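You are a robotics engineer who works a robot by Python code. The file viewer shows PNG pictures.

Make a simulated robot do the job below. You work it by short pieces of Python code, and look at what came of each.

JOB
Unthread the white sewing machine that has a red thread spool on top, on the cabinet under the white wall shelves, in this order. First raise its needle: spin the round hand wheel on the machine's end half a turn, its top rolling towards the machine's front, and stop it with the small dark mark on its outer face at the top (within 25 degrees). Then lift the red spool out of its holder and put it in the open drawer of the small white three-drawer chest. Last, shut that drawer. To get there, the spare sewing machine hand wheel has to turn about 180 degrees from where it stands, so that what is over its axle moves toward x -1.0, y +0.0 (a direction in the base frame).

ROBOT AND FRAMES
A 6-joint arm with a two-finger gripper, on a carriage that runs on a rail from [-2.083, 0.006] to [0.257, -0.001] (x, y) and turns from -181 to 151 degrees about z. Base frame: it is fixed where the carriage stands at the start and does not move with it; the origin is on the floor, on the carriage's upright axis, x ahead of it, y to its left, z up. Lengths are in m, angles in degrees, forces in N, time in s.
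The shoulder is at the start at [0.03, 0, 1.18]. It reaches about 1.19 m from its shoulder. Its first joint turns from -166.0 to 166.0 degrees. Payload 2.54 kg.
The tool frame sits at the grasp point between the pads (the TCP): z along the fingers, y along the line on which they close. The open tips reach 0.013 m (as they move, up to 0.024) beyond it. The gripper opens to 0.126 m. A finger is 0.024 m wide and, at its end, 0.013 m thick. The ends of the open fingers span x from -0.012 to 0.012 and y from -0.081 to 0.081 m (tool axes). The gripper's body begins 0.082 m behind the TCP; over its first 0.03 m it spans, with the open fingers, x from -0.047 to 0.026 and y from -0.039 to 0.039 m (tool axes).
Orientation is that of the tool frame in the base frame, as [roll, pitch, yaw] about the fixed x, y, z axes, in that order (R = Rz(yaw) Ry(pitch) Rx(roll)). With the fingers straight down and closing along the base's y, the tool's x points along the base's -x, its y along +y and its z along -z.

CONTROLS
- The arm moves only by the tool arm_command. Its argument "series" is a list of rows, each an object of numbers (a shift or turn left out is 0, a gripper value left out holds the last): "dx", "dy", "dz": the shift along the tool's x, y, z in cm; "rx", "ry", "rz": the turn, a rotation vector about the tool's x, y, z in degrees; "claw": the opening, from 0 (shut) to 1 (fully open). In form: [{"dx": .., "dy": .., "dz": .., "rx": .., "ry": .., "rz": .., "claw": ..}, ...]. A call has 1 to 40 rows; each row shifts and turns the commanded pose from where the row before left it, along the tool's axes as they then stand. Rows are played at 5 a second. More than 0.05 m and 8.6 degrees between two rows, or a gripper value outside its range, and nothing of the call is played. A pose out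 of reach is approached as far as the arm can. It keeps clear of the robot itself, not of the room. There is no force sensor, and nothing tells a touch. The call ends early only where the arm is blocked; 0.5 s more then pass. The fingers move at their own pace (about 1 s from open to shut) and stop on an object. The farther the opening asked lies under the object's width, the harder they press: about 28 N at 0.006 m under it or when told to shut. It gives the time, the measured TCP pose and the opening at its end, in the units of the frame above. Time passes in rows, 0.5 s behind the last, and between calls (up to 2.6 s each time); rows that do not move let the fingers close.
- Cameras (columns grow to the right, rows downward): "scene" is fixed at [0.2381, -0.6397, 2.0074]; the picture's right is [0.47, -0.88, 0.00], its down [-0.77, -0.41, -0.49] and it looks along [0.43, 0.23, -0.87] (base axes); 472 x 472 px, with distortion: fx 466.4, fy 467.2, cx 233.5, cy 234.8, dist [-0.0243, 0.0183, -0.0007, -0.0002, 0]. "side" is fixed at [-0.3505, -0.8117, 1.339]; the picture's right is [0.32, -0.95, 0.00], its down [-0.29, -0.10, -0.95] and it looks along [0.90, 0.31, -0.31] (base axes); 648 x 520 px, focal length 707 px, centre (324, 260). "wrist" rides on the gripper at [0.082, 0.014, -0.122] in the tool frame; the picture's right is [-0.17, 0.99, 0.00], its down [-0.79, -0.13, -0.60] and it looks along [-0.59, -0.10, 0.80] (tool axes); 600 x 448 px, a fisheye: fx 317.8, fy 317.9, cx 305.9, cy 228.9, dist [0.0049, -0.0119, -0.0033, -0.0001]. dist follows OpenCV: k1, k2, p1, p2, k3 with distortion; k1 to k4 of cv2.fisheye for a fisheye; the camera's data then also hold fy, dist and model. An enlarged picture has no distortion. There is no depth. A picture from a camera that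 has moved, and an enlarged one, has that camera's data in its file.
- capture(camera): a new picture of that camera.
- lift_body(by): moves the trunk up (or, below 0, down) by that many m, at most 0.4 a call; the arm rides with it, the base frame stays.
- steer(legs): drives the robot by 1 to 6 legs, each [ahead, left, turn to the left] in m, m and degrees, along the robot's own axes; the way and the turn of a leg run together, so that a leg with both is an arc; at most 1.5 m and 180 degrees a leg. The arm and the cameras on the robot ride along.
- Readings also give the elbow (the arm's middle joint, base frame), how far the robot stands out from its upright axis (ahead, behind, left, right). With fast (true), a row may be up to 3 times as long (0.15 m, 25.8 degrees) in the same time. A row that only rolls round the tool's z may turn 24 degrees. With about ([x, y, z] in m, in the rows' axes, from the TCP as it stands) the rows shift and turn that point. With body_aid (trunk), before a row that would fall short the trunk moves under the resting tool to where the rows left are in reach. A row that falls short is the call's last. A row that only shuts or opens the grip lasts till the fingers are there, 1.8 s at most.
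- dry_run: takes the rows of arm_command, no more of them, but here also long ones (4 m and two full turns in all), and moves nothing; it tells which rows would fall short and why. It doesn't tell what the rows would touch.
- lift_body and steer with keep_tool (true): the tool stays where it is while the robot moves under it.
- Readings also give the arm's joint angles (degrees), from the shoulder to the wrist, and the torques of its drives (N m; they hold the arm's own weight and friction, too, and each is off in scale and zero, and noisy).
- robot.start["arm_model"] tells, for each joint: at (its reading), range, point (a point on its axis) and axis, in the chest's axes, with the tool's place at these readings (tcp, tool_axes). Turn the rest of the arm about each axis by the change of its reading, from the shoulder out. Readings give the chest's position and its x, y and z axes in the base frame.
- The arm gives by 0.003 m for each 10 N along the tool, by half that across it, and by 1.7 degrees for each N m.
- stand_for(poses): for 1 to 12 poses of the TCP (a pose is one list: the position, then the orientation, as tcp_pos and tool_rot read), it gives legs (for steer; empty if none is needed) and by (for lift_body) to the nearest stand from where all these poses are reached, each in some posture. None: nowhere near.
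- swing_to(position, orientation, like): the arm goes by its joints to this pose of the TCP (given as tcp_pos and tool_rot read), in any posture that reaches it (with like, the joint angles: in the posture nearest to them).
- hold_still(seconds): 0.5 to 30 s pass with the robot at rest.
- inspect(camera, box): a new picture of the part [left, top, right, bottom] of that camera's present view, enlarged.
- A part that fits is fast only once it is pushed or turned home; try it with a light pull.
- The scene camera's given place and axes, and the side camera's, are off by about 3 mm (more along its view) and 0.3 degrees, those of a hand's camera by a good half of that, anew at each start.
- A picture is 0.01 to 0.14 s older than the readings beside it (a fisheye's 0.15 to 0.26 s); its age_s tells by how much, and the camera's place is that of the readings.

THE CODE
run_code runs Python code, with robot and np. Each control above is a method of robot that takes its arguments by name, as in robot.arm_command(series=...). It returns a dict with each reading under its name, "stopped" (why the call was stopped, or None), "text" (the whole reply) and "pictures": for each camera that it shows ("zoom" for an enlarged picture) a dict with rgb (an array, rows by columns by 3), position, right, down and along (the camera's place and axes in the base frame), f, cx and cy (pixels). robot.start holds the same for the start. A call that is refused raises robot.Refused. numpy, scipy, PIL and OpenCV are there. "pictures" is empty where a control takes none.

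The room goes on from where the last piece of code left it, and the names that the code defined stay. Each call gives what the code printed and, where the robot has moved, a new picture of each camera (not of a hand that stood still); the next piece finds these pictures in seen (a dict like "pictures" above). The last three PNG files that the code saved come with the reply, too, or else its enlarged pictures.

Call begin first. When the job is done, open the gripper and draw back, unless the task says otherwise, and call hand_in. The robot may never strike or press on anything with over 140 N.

Request:
begin()

```text
The code runs in /workdir/runs/start0.
clock: 0.0
tcp_pos: [0.1761, -0.3709, 1.129]
tool_rot: [180.0, -0.1, 179.9]
gripper_width: 0.1246
joint angles: [68.5, -2.5, 0.0, 129.5, 0.0, 90.0, -68.5]
joint torques: [-0.91, -12.02, 0.16, -12.65, 0.04, -0.06, -0.15]
elbow: [0.0237, 0.0155, 1.6264]
trunk travel left (down, up): [-0.4, 0.09]
robot x, y, heading: [-0.0015, 0.0026, 0.1]
stands out: [0.488, 2.313, 0.304, 0.452]
chest position: [-0.0003, -0.0006, 1.1796]
chest axes: [[1.0, 0.0, 0.0], [0.0, 1.0, 0.0], [0.0, 0.0, 1.0]]
at 0 s; pictures: scene, wrist, side
```

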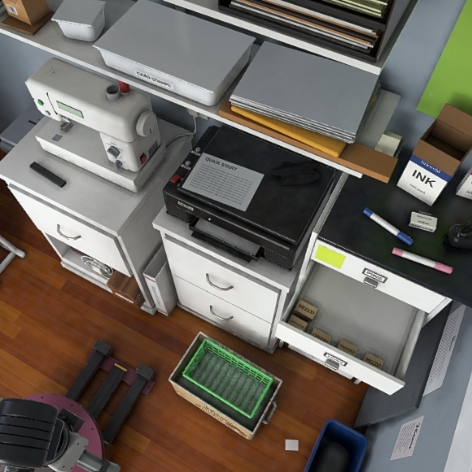

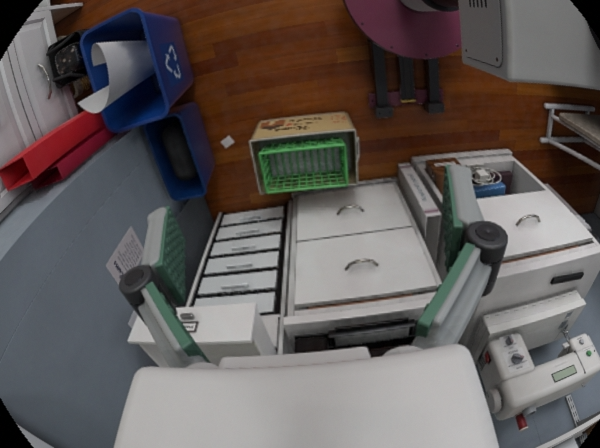

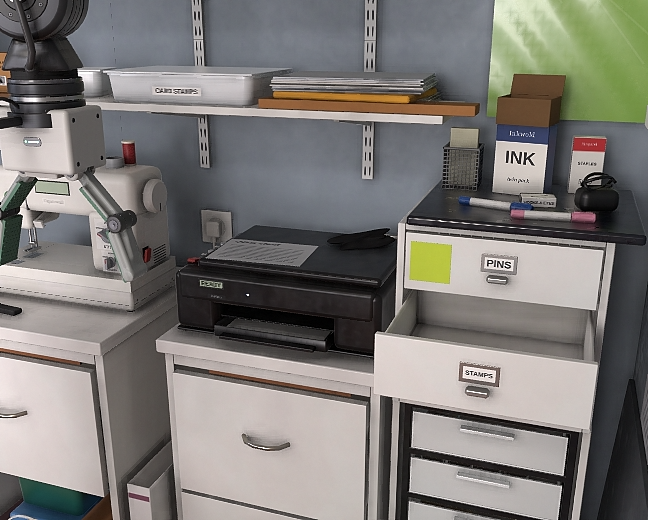

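```python
import pprint
s=robot.start
for k,v in s.items():
    if k=='pictures':
        for c,p in v.items():
            print(c,{a:(b if a!='rgb' else b.shape) for a,b in p.items()})
    else: print(k,v)
r1=robot.inspect(camera='scene',box=[10,40,190,220])
r2=robot.inspect(camera='side',box=[0,120,200,320])
r3=robot.inspect(camera='scene',box=[260,220,460,420])
print(r1['text'])
```

```text
stopped None
text clock: 0.0
tcp_pos: [0.1761, -0.3709, 1.129]
tool_rot: [180.0, -0.1, 179.9]
gripper_width: 0.1246
joint angles: [68.5, -2.5, 0.0, 129.5, 0.0, 90.0, -68.5]
joint torques: [-0.91, -12.02, 0.16, -12.65, 0.04, -0.06, -0.15]
elbow: [0.0237, 0.0155, 1.6264]
trunk travel left (down, up): [-0.4, 0.09]
robot x, y, heading: [-0.0015, 0.0026, 0.1]
stands out: [0.488, 2.313, 0.304, 0.452]
chest position: [-0.0003, -0.0006, 1.1796]
chest axes: [[1.0, 0.0, 0.0], [0.0, 1.0, 0.0], [0.0, 0.0, 1.0]]
clock 0.0
tcp_pos [0.1761, -0.3709, 1.129]
tool_rot [180.0, -0.1, 179.9]
gripper_width 0.1246
joint angles [68.5, -2.5, 0.0, 129.5, 0.0, 90.0, -68.5]
joint torques [-0.91, -12.02, 0.16, -12.65, 0.04, -0.06, -0.15]
elbow [0.0237, 0.0155, 1.6264]
trunk travel left (down, up) [-0.4, 0.09]
robot x, y, heading [-0.0015, 0.0026, 0.1]
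stands out [0.488, 2.313, 0.304, 0.452]
chest position [-0.0003, -0.0006, 1.1796]
chest axes [[1.0, 0.0, 0.0], [0.0, 1.0, 0.0], [0.0, 0.0, 1.0]]
scene {'position': array([ 0.2381, -0.6397,  2.0074]), 'right': array([ 0.4745, -0.8803,  0.    ]), 'down': array([-0.769 , -0.4145, -0.4867]), 'along': array([ 0.4284,  0.2309, -0.8736]), 'f': 466.4, 'cx': 233.5, 'cy': 234.8, 'fy': 467.2, 'dist': array([-0.0243,  0.0183, -0.0007, -0.0002,  0.    ]), 'model': 'radial', 'age_s': 0.094, 'rgb': (472, 472, 3)}
wrist {'position': array([ 0.0946, -0.3568,  1.2493]), 'right': array([1.650e-01, 9.863e-01, 6.000e-04]), 'down': array([ 0.7899, -0.1325,  0.5988]), 'along': array([ 0.5906, -0.0984, -0.8009]), 'f': 317.8, 'cx': 305.9, 'cy': 228.9, 'fy': 317.9, 'dist': array([ 0.0049, -0.0119, -0.0033, -0.0001]), 'model': 'fisheye', 'age_s': 0.194, 'rgb': (448, 600, 3)}
side {'position': array([-0.3505, -0.8117,  1.339 ]), 'right': array([ 0.322 , -0.9467,  0.    ]), 'down': array([-0.2949, -0.1003, -0.9502]), 'along': array([ 0.8996,  0.306 , -0.3115]), 'f': 707.4, 'cx': 324.0, 'cy': 260.0, 'age_s': 0.08, 'rgb': (520, 648, 3)}
arm_model {'at': [68.46, -2.49, 0.0, 129.48, -0.01, 90.0, -68.46], 'range': [[-164.0, 164.0], [-52.0, 84.0], [0.0, 0.0], [28.0, 167.0], [-164.0, 164.0], [-115.0, 115.0], [-172.0, 172.0]], 'point': [[0.03, 0.0, -0.178], [0.03, 0.0, 0.0], [0.0279, 0.0054, 0.134], [0.0229, 0.0181, 0.4468], [0.1398, -0.2783, 0.1843], [0.1765, -0.3713, 0.1843], [0.1765, -0.3713, 0.1193]], 'axis': [[0.0, 0.0, -1.0], [0.0, 0.0, 0.0], [0.0, 0.0, 0.0], [0.0, 0.0, 0.0], [0.3671, -0.9302, 0.0], [0.9302, 0.3671, -0.0001], [-0.0001, -0.0001, -1.0]], 'slides': [False, False, False, False, False, False, False], 'tcp': [0.1765, -0.3713, -0.0514], 'tool_axes': [[-1.0, 0.0001, 0.0001], [0.0, 1.0, -0.0001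], [-0.0001, -0.0001, -1.0]]}
2.60 times; it has an f, cx and cy of its own
at 0 s; pictures: 002_zoom.png, 003_zoom.png, 004_zoom.png
```

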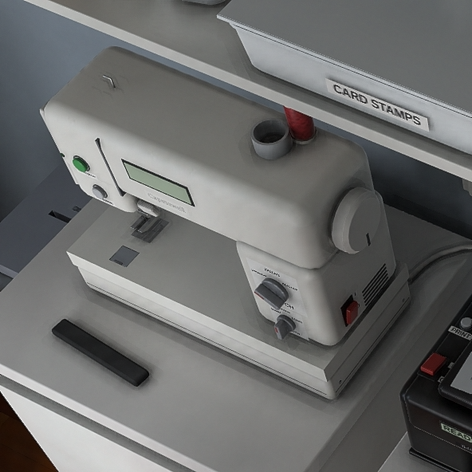

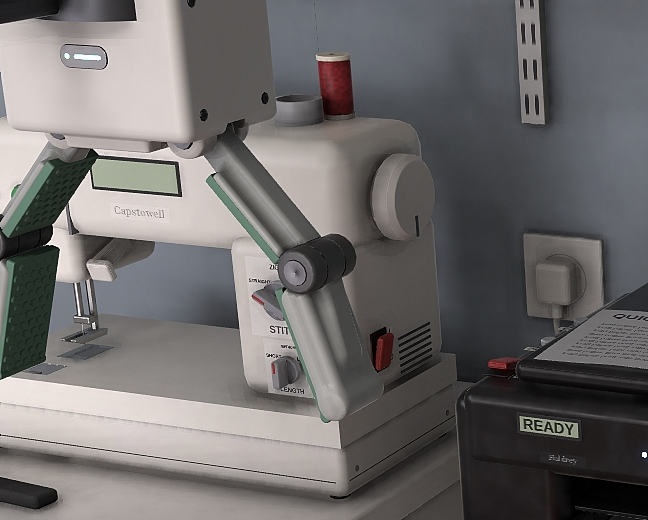

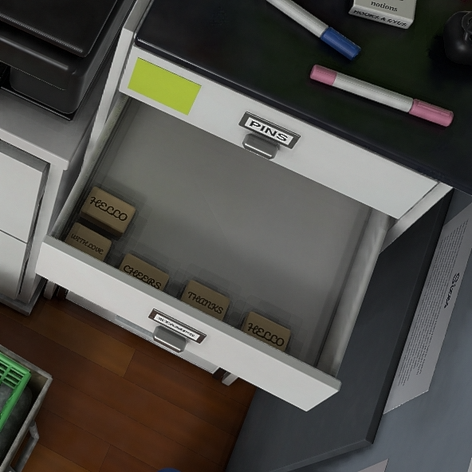

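```python
import cv2, numpy as np
from PIL import Image
from scipy.spatial.transform import Rotation as Rot
np.set_printoptions(precision=4,suppress=True)
def ray(p,u,v):
    fx=p['f']; fy=p.get('fy',fx)
    K=np.array([[fx,0,p['cx']],[0,fy,p['cy']],[0,0,1.]])
    pt=np.array([[[u,v]]],float)
    m=p.get('model')
    if m=='fisheye':
        x,y=cv2.fisheye.undistortPoints(pt,K,np.array(p['dist'],float))[0,0]
    elif m=='radial':
        x,y=cv2.undistortPoints(pt,K,np.array(p['dist'],float))[0,0]
    else:
        x,y=(u-p['cx'])/fx,(v-p['cy'])/fy
    d=x*np.array(p['right'])+y*np.array(p['down'])+np.array(p['along'])
    return np.array(p['position'],float),d/np.linalg.norm(d)
def proj(p,P):
    P=np.atleast_2d(np.array(P,float))-p['position']
    c=np.stack([P@p['right'],P@p['down'],P@p['along']],1)
    fx=p['f']; fy=p.get('fy',fx)
    K=np.array([[fx,0,p['cx']],[0,fy,p['cy']],[0,0,1.]])
    m=p.get('model')
    if m=='fisheye':
        r=np.hypot(c[:,0],c[:,1]); th=np.arctan2(r,c[:,2]); k=p['dist']
        td=th*(1+k[0]*th**2+k[1]*th**4+k[2]*th**6+k[3]*th**8)
        return np.stack([fx*td*c[:,0]/np.maximum(r,1e-9)+p['cx'],fy*td*c[:,1]/np.maximum(r,1e-9)+p['cy']],1)
    elif m=='radial':
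        return cv2.projectPoints(c,np.zeros(3),np.zeros(3),K,np.array(p['dist'],float))[0][:,0]
    return np.stack([fx*c[:,0]/c[:,2]+p['cx'],fy*c[:,1]/c[:,2]+p['cy']],1)
def tri(*obs):
    A=np.zeros((3,3));b=np.zeros(3);rs=[]
    for p,u,v in obs:
        o,d=ray(p,u,v); M=np.eye(3)-np.outer(d,d); A+=M;b+=M@o; rs.append((o,M))
    X=np.linalg.solve(A,b)
    return X,np.array([np.linalg.norm(M@(X-o)) for o,M in rs])
def onplane(p,u,v,ax,val):
    o,d=ray(p,u,v); return o+d*(val-o[ax])/d[ax]
def zoom(cam,box):
    return robot.inspect(camera=cam,box=box)['pictures']['zoom']
S0=robot.start['pictures']
za=zoom('scene',[95,70,175,150])
zb=zoom('side',[85,130,193,238])
zc=zoom('wrist',[440,290,600,448])
for z in (za,zb,zc): print({a:(b if a!='rgb' else b.shape) for a,b in z.items()})
```

```text
{'position': array([ 0.2381, -0.6397,  2.0074]), 'right': array([ 0.4745, -0.8803,  0.    ]), 'down': array([-0.769 , -0.4145, -0.4867]), 'along': array([ 0.4284,  0.2309, -0.8736]), 'f': 2735.4, 'cx': 815.4, 'cy': 968.5, 'age_s': 0.094, 'rgb': (472, 472, 3)}
{'position': array([-0.3505, -0.8117,  1.339 ]), 'right': array([ 0.322 , -0.9467,  0.    ]), 'down': array([-0.2949, -0.1003, -0.9502]), 'along': array([ 0.8996,  0.306 , -0.3115]), 'f': 3405.8, 'cx': 1214.7, 'cy': 625.9, 'age_s': 0.08, 'rgb': (520, 648, 3)}
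{'position': array([ 0.0946, -0.3568,  1.2493]), 'right': array([0.165 , 0.9863, 0.0006]), 'down': array([ 0.7899, -0.1325,  0.5988]), 'along': array([ 0.5906, -0.0984, -0.8009]), 'f': 309.8, 'cx': -64.4, 'cy': -64.4, 'age_s': 0.194, 'rgb': (600, 600, 3)}
at 0 s; pictures: 005_zoom.png, 006_zoom.png, 007_zoom.png
```

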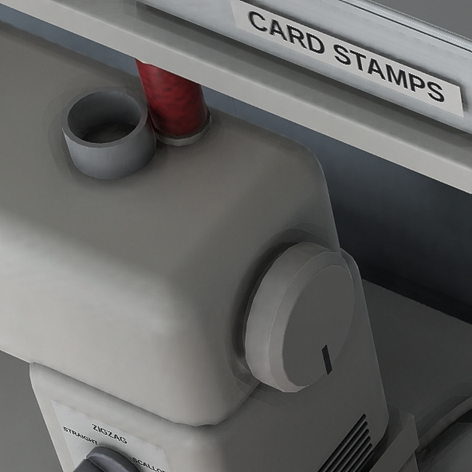

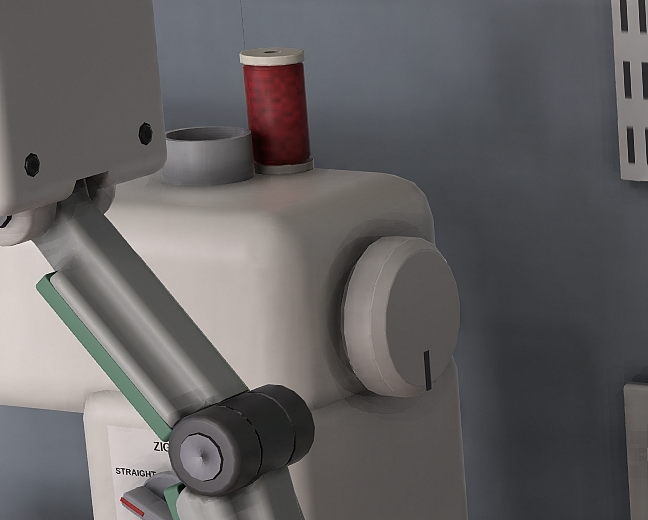

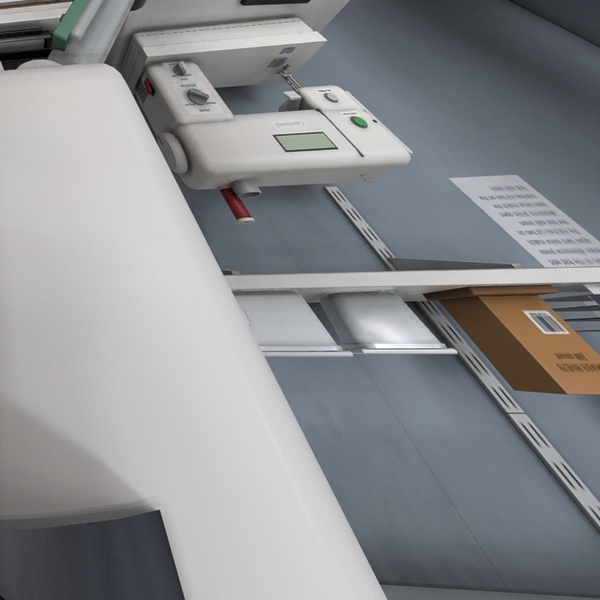

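```python
sc,sd,wr=S0['scene'],S0['side'],S0['wrist']
print('mark top',tri((za,324,346),(zb,426,351)))
print('mark bot',tri((za,329,373),(zb,428.5,390)))
print('face c',tri((za,319,325),(zb,422,320)))
print('cup top c',tri((za,105,117),(zb,208,134)))
print('spool top',tri((zb,272,52),(zc,246,220)))
print('spool bot',tri((za,182,127),(zb,284,166)))
print('drawer front top left',tri((sc,279.5,321),(sd,375,333)))
print('drawer front top right',tri((sc,404,383),(sd,599,363)))
print('handle',tri((sc,332,364),(sd,477,393)))
print('pins handle',tri((sc,371,283),(sd,497,280)))
print('printer red',tri((sc,175,179),(sd,192,260)))
print('shelf corner',tri((sc,361,176),(sd,443,117)))
print('printer cab corner',tri((sc,153,223),(sd,157,340)))
print('machine base corner',tri((sc,136,185),(sd,131,288)))
print('cab corner',tri((sc,116,233),(sd,101,345)))
for n,c in (('scene',sc),('side',sd)):
    Image.fromarray(c['rgb']).resize((c['rgb'].shape[1]*2,c['rgb'].shape[0]*2),Image.LANCZOS).save(n+'2.png')
```

```text
mark top (array([0.9353, 0.003 , 0.9838]), array([0.0059, 0.0059]))
mark bot (array([0.9336, 0.0022, 0.9664]), array([0.006, 0.006]))
face c (array([0.9359, 0.004 , 0.9977]), array([0.0057, 0.0057]))
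cup top c (array([0.9444, 0.1142, 1.0737]), array([0.0069, 0.0069]))
spool top (array([1.0365, 0.1317, 1.0924]), array([0.0024, 0.0024]))
spool bot (array([0.9698, 0.0927, 1.0559]), array([0.0066, 0.0066]))
drawer front top left (array([ 0.6241, -0.5625,  0.8916]), array([0.0008, 0.0008]))
drawer front top right (array([ 0.6261, -0.8859,  0.891 ]), array([0.0021, 0.0021]))
handle (array([ 0.6084, -0.7239,  0.8244]), array([0.0014, 0.0014]))
pins handle (array([ 0.8058, -0.7249,  0.9354]), array([0.0014, 0.0014]))
printer red (array([ 0.8734, -0.1046,  0.8849]), array([0.0031, 0.0031]))
shelf corner (array([ 0.8974, -0.6017,  1.1915]), array([0.0043, 0.0043]))
printer cab corner (array([ 0.7782, -0.0658,  0.7404]), array([0.005, 0.005]))
machine base corner (array([0.8317, 0.0196, 0.8232]), array([0.0028, 0.0028]))
cab corner (array([0.6873, 0.0037, 0.7595]), array([0.0076, 0.0076]))
at 0 s; pictures: scene2.png, side2.png
```

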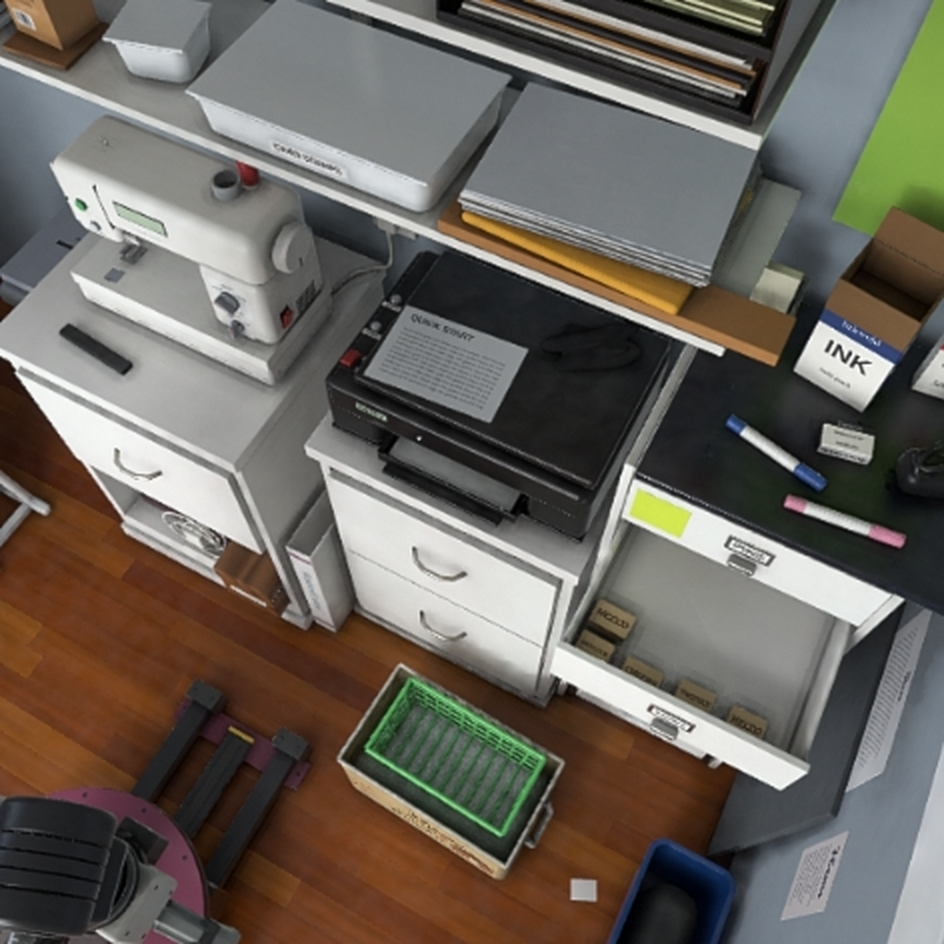

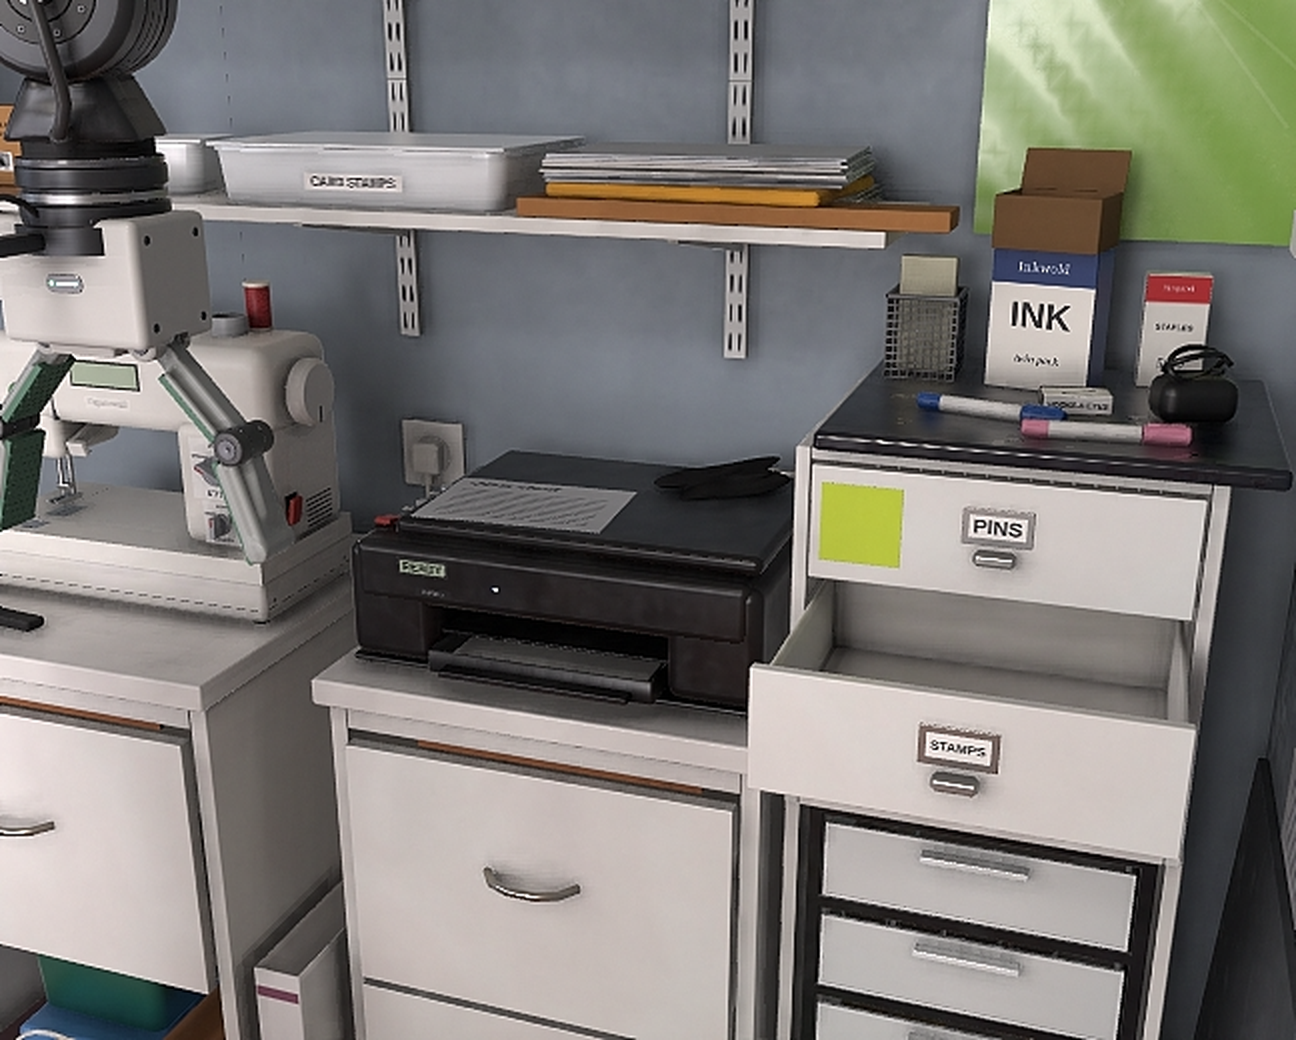

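```python
ST={'r':robot.start}
def upd(r):
    if 'tcp_pos' in r: ST['r']=r
    return r
def pose():
    r=ST['r']; return np.array(r['tcp_pos'],float),Rot.from_euler('xyz',r['tool_rot'],degrees=True).as_matrix()
def show(r=None):
    r=r or ST['r']
    print({k:r.get(k) for k in ('stopped','clock','tcp_pos','tool_rot','gripper_width','joint angles','joint torques','elbow','robot x, y, heading','chest position')})
def frame(z,x):
    z=np.array(z,float);z/=np.linalg.norm(z);x=np.array(x,float);x=x-z*(x@z);x/=np.linalg.norm(x)
    return np.stack([x,np.cross(z,x),z],1)
def eul(R): return list(Rot.from_matrix(R).as_euler('xyz',degrees=True))
def rows_to(p0,R0,p1,R1,step=0.03,ang=6.,claw=None):
    rv=Rot.from_matrix(R0.T@R1).as_rotvec()
    n=int(max(1,np.ceil(np.linalg.norm(p1-p0)/step),np.ceil(np.degrees(np.linalg.norm(rv))/ang)))
    rows=[];R=R0.copy();dR=Rot.from_rotvec(rv/n).as_matrix()
    for i in range(n):
        d=R.T@((p1-p0)/n)*100; a=np.degrees(rv/n)
        row=dict(dx=float(d[0]),dy=float(d[1]),dz=float(d[2]),rx=float(a[0]),ry=float(a[1]),rz=float(a[2]))
        if claw is not None: row['claw']=float(claw)
        rows.append(row); R=R@dR
    return rows
def path_rows(wps,step=0.03,ang=6.,claw=None):
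    p,R=pose(); rows=[]
    for q,Q in wps:
        q=np.array(q,float) if q is not None else p; Q=R if Q is None else Q
        rows+=rows_to(p,R,q,Q,step,ang,claw); p,R=q,Q
    return rows
def go(p=None,R=None,step=0.03,ang=6.,claw=None,quiet=False):
    rows=path_rows([(p,R)],step,ang,claw)
    for i in range(0,len(rows),40):
        r=upd(robot.arm_command(series=rows[i:i+40]))
        if r['stopped']: print('STOPPED',r['text']); break
    if not quiet: show(r)
    return r
def grip(c,n=1):
    r=upd(robot.arm_command(series=[{'claw':float(c)}]+[{}]*(n-1))); print('width',r['gripper_width'],r['tcp_pos'],r['stopped']); return r
def cap(c): return robot.capture(camera=c)['pictures'][c]
def save(p,name,k=1):
    im=Image.fromarray(p['rgb'] if isinstance(p,dict) else p)
    if k!=1: im=im.resize((int(im.width*k),int(im.height*k)),Image.LANCZOS)
    im.save(name)
r=go([0.30,-0.55,1.10],frame([0,0,-1],[-0.95,-0.31,0]))
print(r['text'])
G={}
ims=[]
for c in (1.0,0.75,0.55,0.2):
    grip(c,3)
    G[c]=(zoom('side',[130,40,410,360]),ST['r'])
    ims.append(G[c][0]['rgb'])
grip(1.0)
save(np.vstack([np.hstack(ims[:2]),np.hstack(ims[2:])]),'grips.png')
print(ims[0].shape)
```

```text
{'stopped': None, 'clock': 2.2, 'tcp_pos': [0.2982, -0.5514, 1.1017], 'tool_rot': [-180.0, 0.1, -162.0], 'gripper_width': 0.1246, 'joint angles': [64.1, 24.3, 0.0, 127.3, 0.1, 90.0, -82.1], 'joint torques': [-1.33, -26.32, 0.2, -13.04, 0.18, -0.09, -0.12], 'elbow': [0.1098, -0.1678, 1.5867], 'robot x, y, heading': [-0.0015, 0.0026, 0.1], 'chest position': [-0.0003, -0.0006, 1.1796]}
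clock: 2.2
tcp_pos: [0.2982, -0.5514, 1.1017]
tool_rot: [-180.0, 0.1, -162.0]
gripper_width: 0.1246
joint angles: [64.1, 24.3, 0.0, 127.3, 0.1, 90.0, -82.1]
joint torques: [-1.33, -26.32, 0.2, -13.04, 0.18, -0.09, -0.12]
elbow: [0.1098, -0.1678, 1.5867]
joints allow a turn about the tool's z of: [250.0, -90.0]
trunk travel left (down, up): [-0.4, 0.09]
robot x, y, heading: [-0.0015, 0.0026, 0.1]
stands out: [0.488, 2.313, 0.304, 0.631]
chest position: [-0.0003, -0.0006, 1.1796]
chest axes: [[1.0, 0.0, 0.0], [0.0, 1.0, 0.0], [0.0, 0.0, 1.0]]
width 0.1246 [0.2982, -0.5514, 1.1016] None
width 0.0927 [0.2982, -0.5514, 1.1016] None
width 0.0677 [0.2981, -0.5514, 1.1016] None
width 0.0235 [0.2982, -0.5514, 1.1016] None
width 0.1245 [0.2981, -0.5514, 1.1016] None
(520, 648, 3)
at 8 s; pictures: scene, wrist, side, grips.png
```

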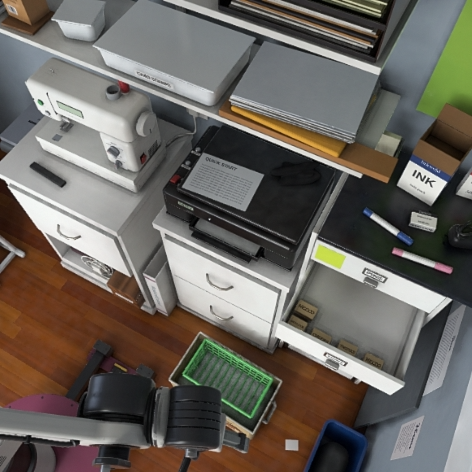

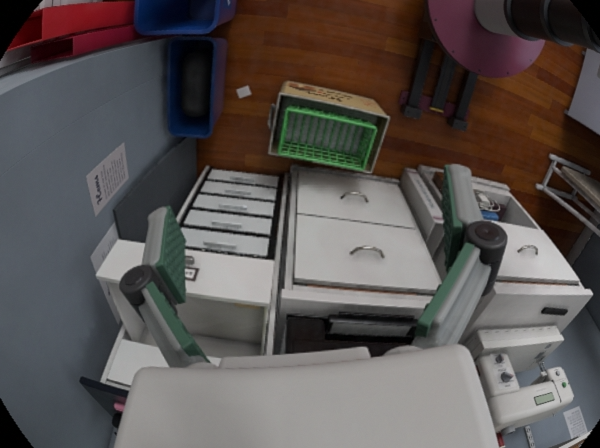

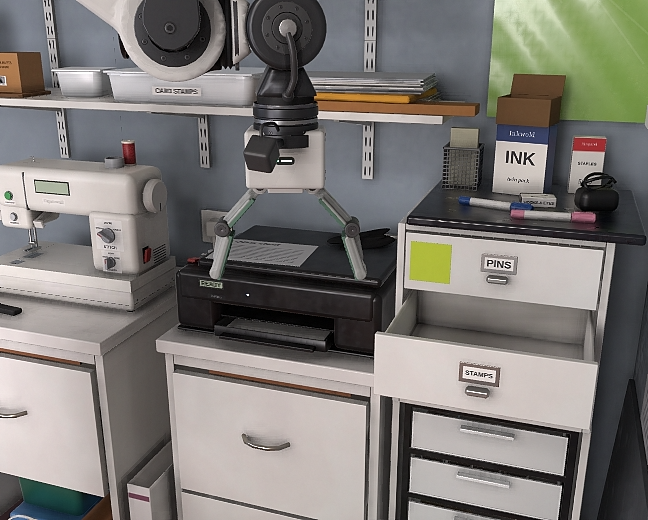

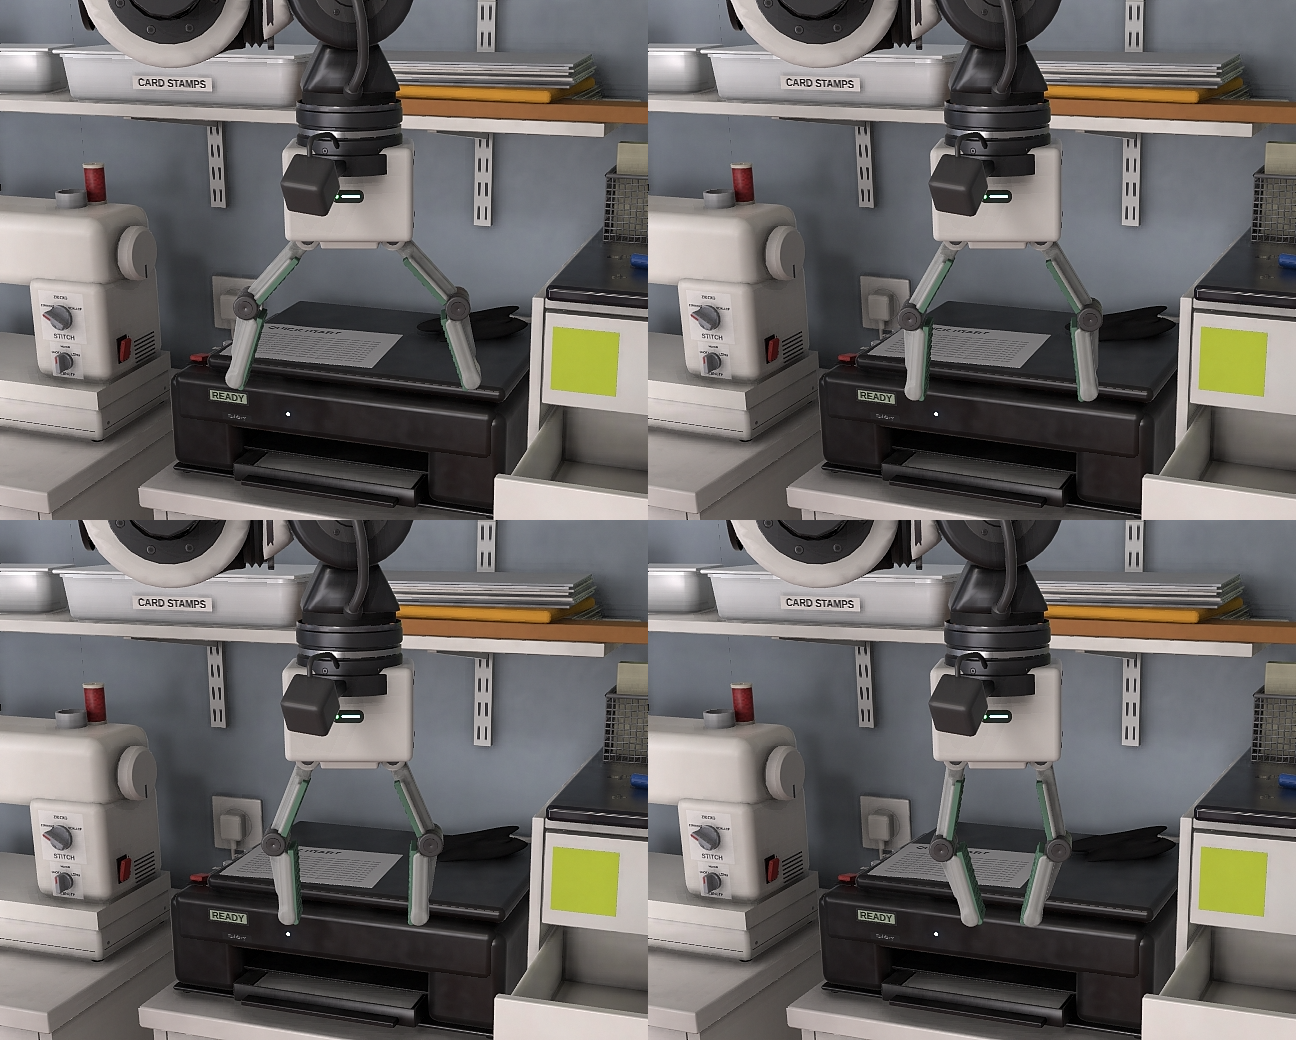

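```python
p,R=pose()
def intool(z,u,v,x=0):
    o,d=ray(z,u,v); o=R.T@(o-p); d=R.T@d; return o+d*(x-o[0])/d[0]
z=G[1.0][0]
for n,(u,v,x) in dict(o_l=(233,389,.008),o_r=(472,389,.008),a_l=(914-648,401,.008),a_r=(1087-648,401,.008),b_l=(288,924-520,.008),b_r=(420,924-520,.008),c_l=(970-648,926-520,.008),c_r=(1032-648,926-520,.008),kn_l=(245,306,.014),kn_r=(459,306,.014),palm=(350,242,.026),cam_tl=(281,165,.095),cam_br=(335,210,.085),flange=(298,110,0),flange2=(402,110,0),disk_bot=(165,68,0.0)).items():
    print(n,intool(z,u,v,x))
# wrist housings from full picture
sd1=seen['side']
for n,(u,v,x) in dict(w_c=(287,28,.04),w_r=(327,28,.03),w_l=(247,28,.03),d_c=(168,28,0),d_b=(168,80,0)).items(): print(n,intool(sd1,u,v,x))
W=np.array([0.935,0.0,0.998])
poses=[list(W)+eul(frame([0,1,0],x)) for x in ([1,0,0.2],[0,0,1],[-1,0,0])]
print(robot.stand_for(poses=poses)['text'])
for cam,box in (('side',[60,80,260,280]),):
    save(zoom(cam,box),'a.png')
save(zoom('scene',[130,90,350,290]),'b.png',2)
```

```text
o_l [0.008  0.0765 0.0101]
o_r [ 0.008  -0.076   0.0096]
a_l [0.008  0.0557 0.0182]
a_r [ 0.008  -0.055   0.0178]
b_l [0.008  0.0417 0.0202]
b_r [ 0.008  -0.0429  0.0199]
c_l [0.008  0.0199 0.0215]
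c_r [ 0.008  -0.0198  0.0214]
kn_l [ 0.014   0.0652 -0.0466]
kn_r [ 0.014  -0.0669 -0.0469]
palm [ 0.026  -0.0013 -0.0897]
cam_tl [ 0.095   0.0293 -0.1462]
cam_br [ 0.085   0.0024 -0.1204]
flange [ 0.      0.03   -0.1641]
flange2 [ 0.     -0.032  -0.1641]
disk_bot [ 0.      0.1079 -0.1886]
w_c [ 0.04   -0.0059 -0.2376]
w_r [ 0.03   -0.0411 -0.2375]
w_l [ 0.03    0.0306 -0.2376]
d_c [ 0.      0.1084 -0.2377]
d_b [ 0.      0.1118 -0.1903]
solution.py:74: UserWarning: Gimbal lock detected. Setting third angle to zero since it is not possible to uniquely determine all angles.
legs: [[0.2277, -0.0006, 0.0]]
by: 0.0
at 8 s; pictures: scene, wrist, side, a.png, b.png
```

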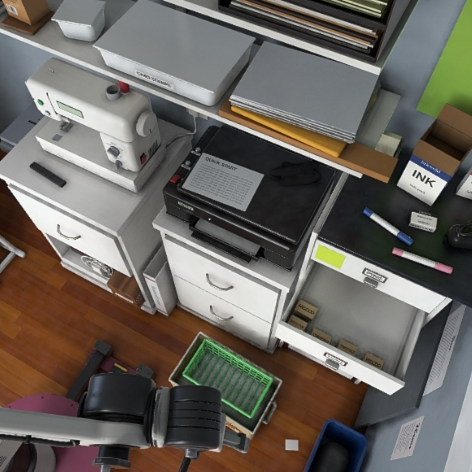

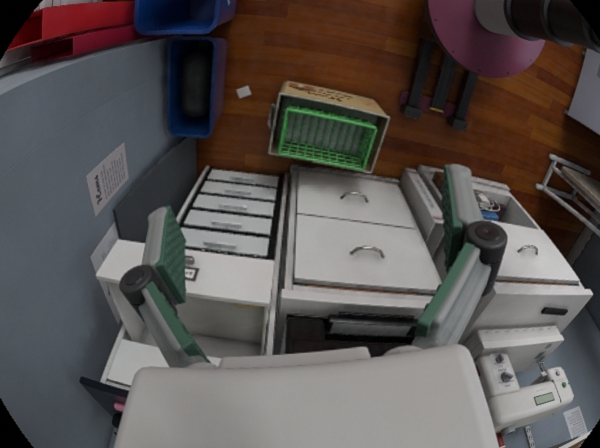

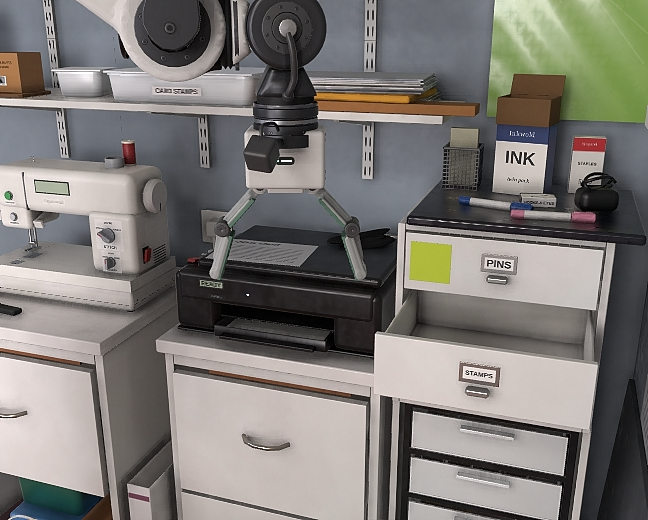

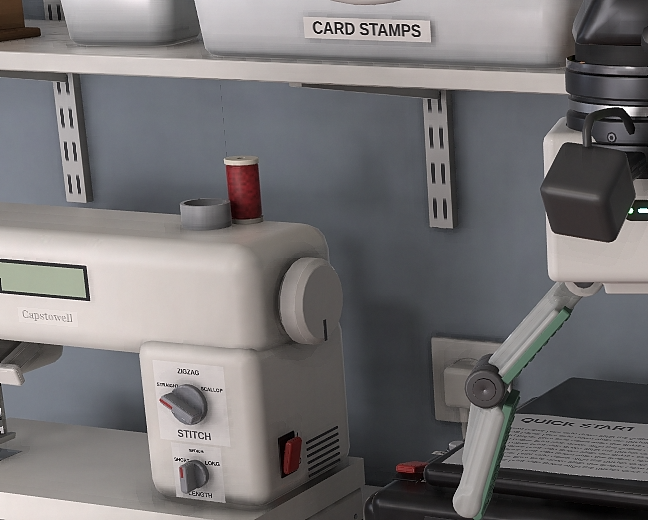

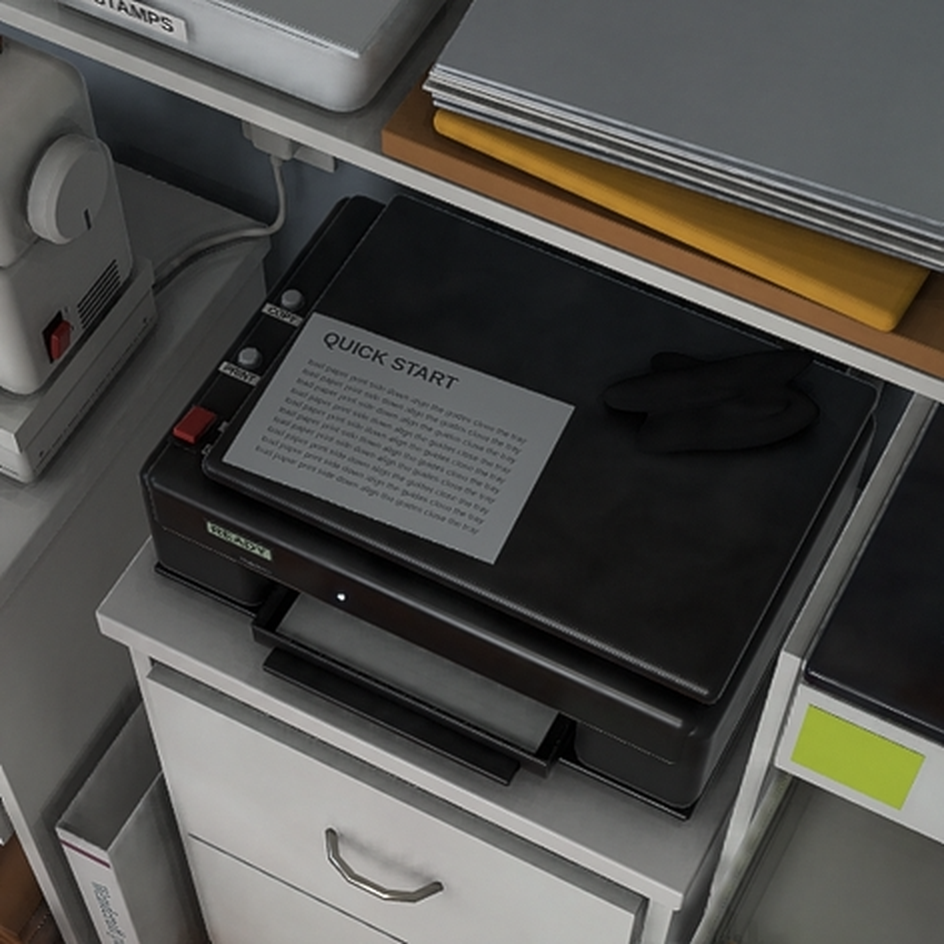

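```python
import warnings; warnings.filterwarnings('ignore')
Rf=frame([0,1,0],[-1,0,0]); Ru=frame([0,1,0],[0,0,1])
def Rw(a):  # camera angle: 0 = up, + = towards the wall (+x)
    a=np.radians(a); return frame([0,1,0],[np.sin(a),0,np.cos(a)])
wps=[([0.52,-0.15,1.10],frame([0,0,-1],[-1,0,0])),([0.58,0.06,1.10],Rf),([0.58,0.06,1.10],Ru)]
rows=path_rows(wps,step=0.04,ang=8)
print(len(rows))
d=robot.dry_run(series=rows[:40]); print(d['text'])
```

```text
36
every row is in reach
at 8 s; pictures: scene, wrist, side
```

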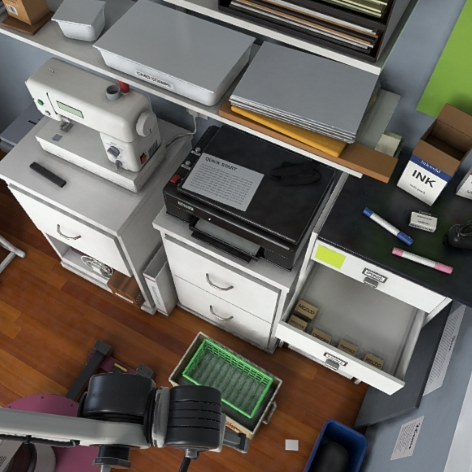

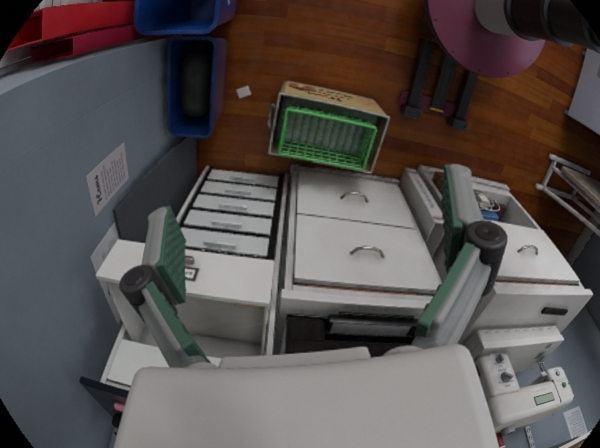

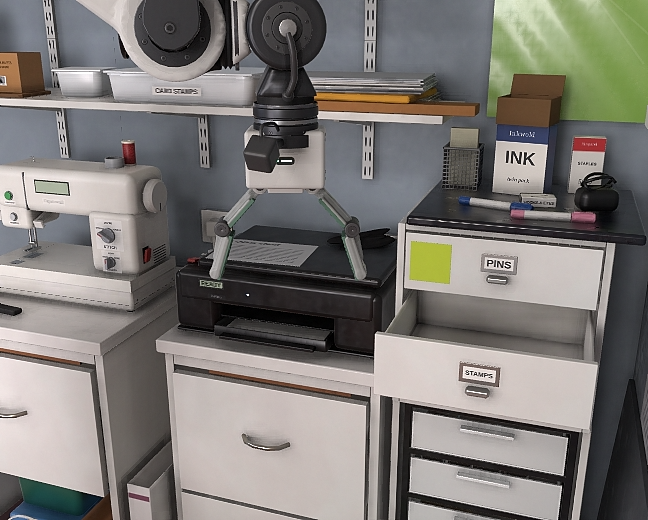

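```python
r=upd(robot.arm_command(series=rows)); show()
r=upd(robot.steer(legs=[[0.13,0,0]])); show()
r=upd(robot.lift_body(by=-0.10)); show()
print(r['text'])
```

```text
{'stopped': None, 'clock': 15.2, 'tcp_pos': [0.5801, 0.0617, 1.0979], 'tool_rot': [-4.2, -89.9, -85.6], 'gripper_width': 0.1237, 'joint angles': [17.5, 47.5, 0.0, 159.0, 90.2, 107.6, 90.1], 'joint torques': [-0.57, -28.92, 0.2, -6.46, 1.66, 0.02, -0.17], 'elbow': [0.344, -0.0998, 1.4832], 'robot x, y, heading': [-0.0015, 0.0026, 0.1], 'chest position': [-0.0003, -0.0006, 1.1796]}
{'stopped': None, 'clock': 16.8, 'tcp_pos': [0.7121, 0.0616, 1.0974], 'tool_rot': [-21.9, -89.9, -68.2], 'gripper_width': 0.1244, 'joint angles': [17.5, 47.5, 0.0, 159.0, 90.1, 107.7, 90.1], 'joint torques': [-0.78, -29.75, 0.13, -5.92, 1.62, 0.01, -0.17], 'elbow': [0.4742, -0.1014, 1.4849], 'robot x, y, heading': [0.1337, -0.002, -0.3], 'chest position': [0.1325, 0.0008, 1.1793]}
{'stopped': None, 'clock': 18.4, 'tcp_pos': [0.7128, 0.0614, 0.9967], 'tool_rot': [-15.0, -89.9, -75.0], 'gripper_width': 0.1244, 'joint angles': [17.5, 47.2, 0.0, 158.8, 90.1, 107.7, 90.1], 'joint torques': [-1.17, -29.27, 0.15, -6.34, 1.5, -0.11, -0.21], 'elbow': [0.4751, -0.1017, 1.381], 'robot x, y, heading': [0.1298, 0.0011, -0.2], 'chest position': [0.133, -0.0005, 1.0791]}
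clock: 18.4
tcp_pos: [0.7128, 0.0614, 0.9967]
tool_rot: [-15.0, -89.9, -75.0]
gripper_width: 0.1244
joint angles: [17.5, 47.2, 0.0, 158.8, 90.1, 107.7, 90.1]
joint torques: [-1.17, -29.27, 0.15, -6.34, 1.5, -0.11, -0.21]
elbow: [0.4751, -0.1017, 1.381]
trunk travel left (down, up): [-0.3, 0.19]
robot x, y, heading: [0.1298, 0.0011, -0.2]
stands out: [0.661, 2.445, 0.304, 0.237]
chest position: [0.133, -0.0005, 1.0791]
chest axes: [[1.0, -0.0009, 0.0001], [0.0009, 1.0, 0.0], [-0.0001, 0.0, 1.0]]
at 18 s; pictures: scene, wrist, side
```

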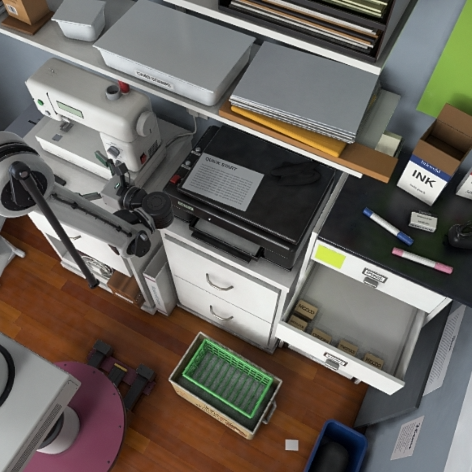

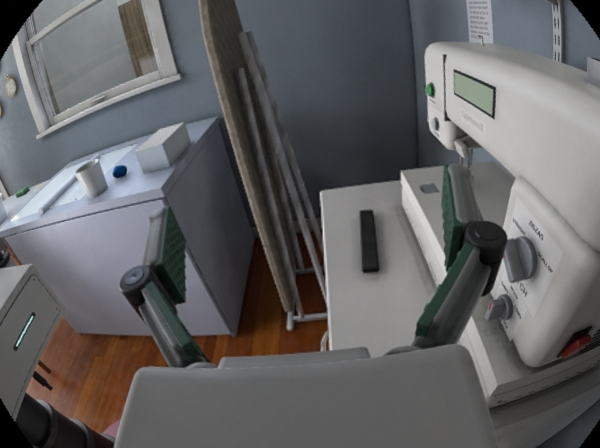

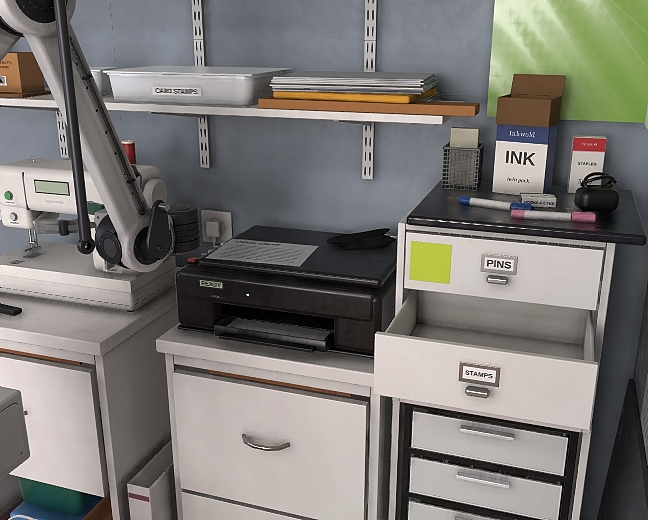

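```python
def Ry(yaw,pitch=0,roll=0):
    y,pp=np.radians([yaw,pitch])
    z=[np.cos(y)*np.cos(pp),np.sin(y)*np.cos(pp),-np.sin(pp)]
    return frame(z,[0,0,1])@Rot.from_euler('z',roll,degrees=True).as_matrix()
V={}
go([0.74,-0.05,1.04],Ry(60))
robot.hold_still(seconds=0.5)
V['a']=cap('wrist'); V['az']=zoom('wrist',[300,0,560,260])
go([0.84,-0.07,1.02],Ry(75))
robot.hold_still(seconds=0.5)
V['b']=cap('wrist')
save(V['a'],'va.png',2);save(V['b'],'vb.png',2)
```

```text
{'stopped': None, 'clock': 20.2, 'tcp_pos': [0.7394, -0.0512, 1.0409], 'tool_rot': [-153.5, -89.9, 33.8], 'gripper_width': 0.1244, 'joint angles': [29.0, 38.7, 0.0, 159.1, 89.9, 89.4, 90.0], 'joint torques': [-0.73, -26.76, 0.08, -6.59, 1.73, -0.11, -0.16], 'elbow': [0.4065, -0.1355, 1.4257], 'robot x, y, heading': [0.1298, 0.0011, -0.2], 'chest position': [0.1332, -0.0005, 1.0793]}
{'stopped': None, 'clock': 21.9, 'tcp_pos': [0.8405, -0.0705, 1.0203], 'tool_rot': [-162.1, -89.9, 56.8], 'gripper_width': 0.1244, 'joint angles': [25.8, 51.2, 0.0, 145.1, 89.9, 100.5, 90.0], 'joint torques': [-1.01, -33.24, 0.15, -9.77, 1.61, -0.16, -0.15], 'elbow': [0.4767, -0.1531, 1.3594], 'robot x, y, heading': [0.1298, 0.0011, -0.2], 'chest position': [0.1329, -0.0005, 1.0793]}
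at 22 s; pictures: scene, wrist, side, va.png, vb.png
```

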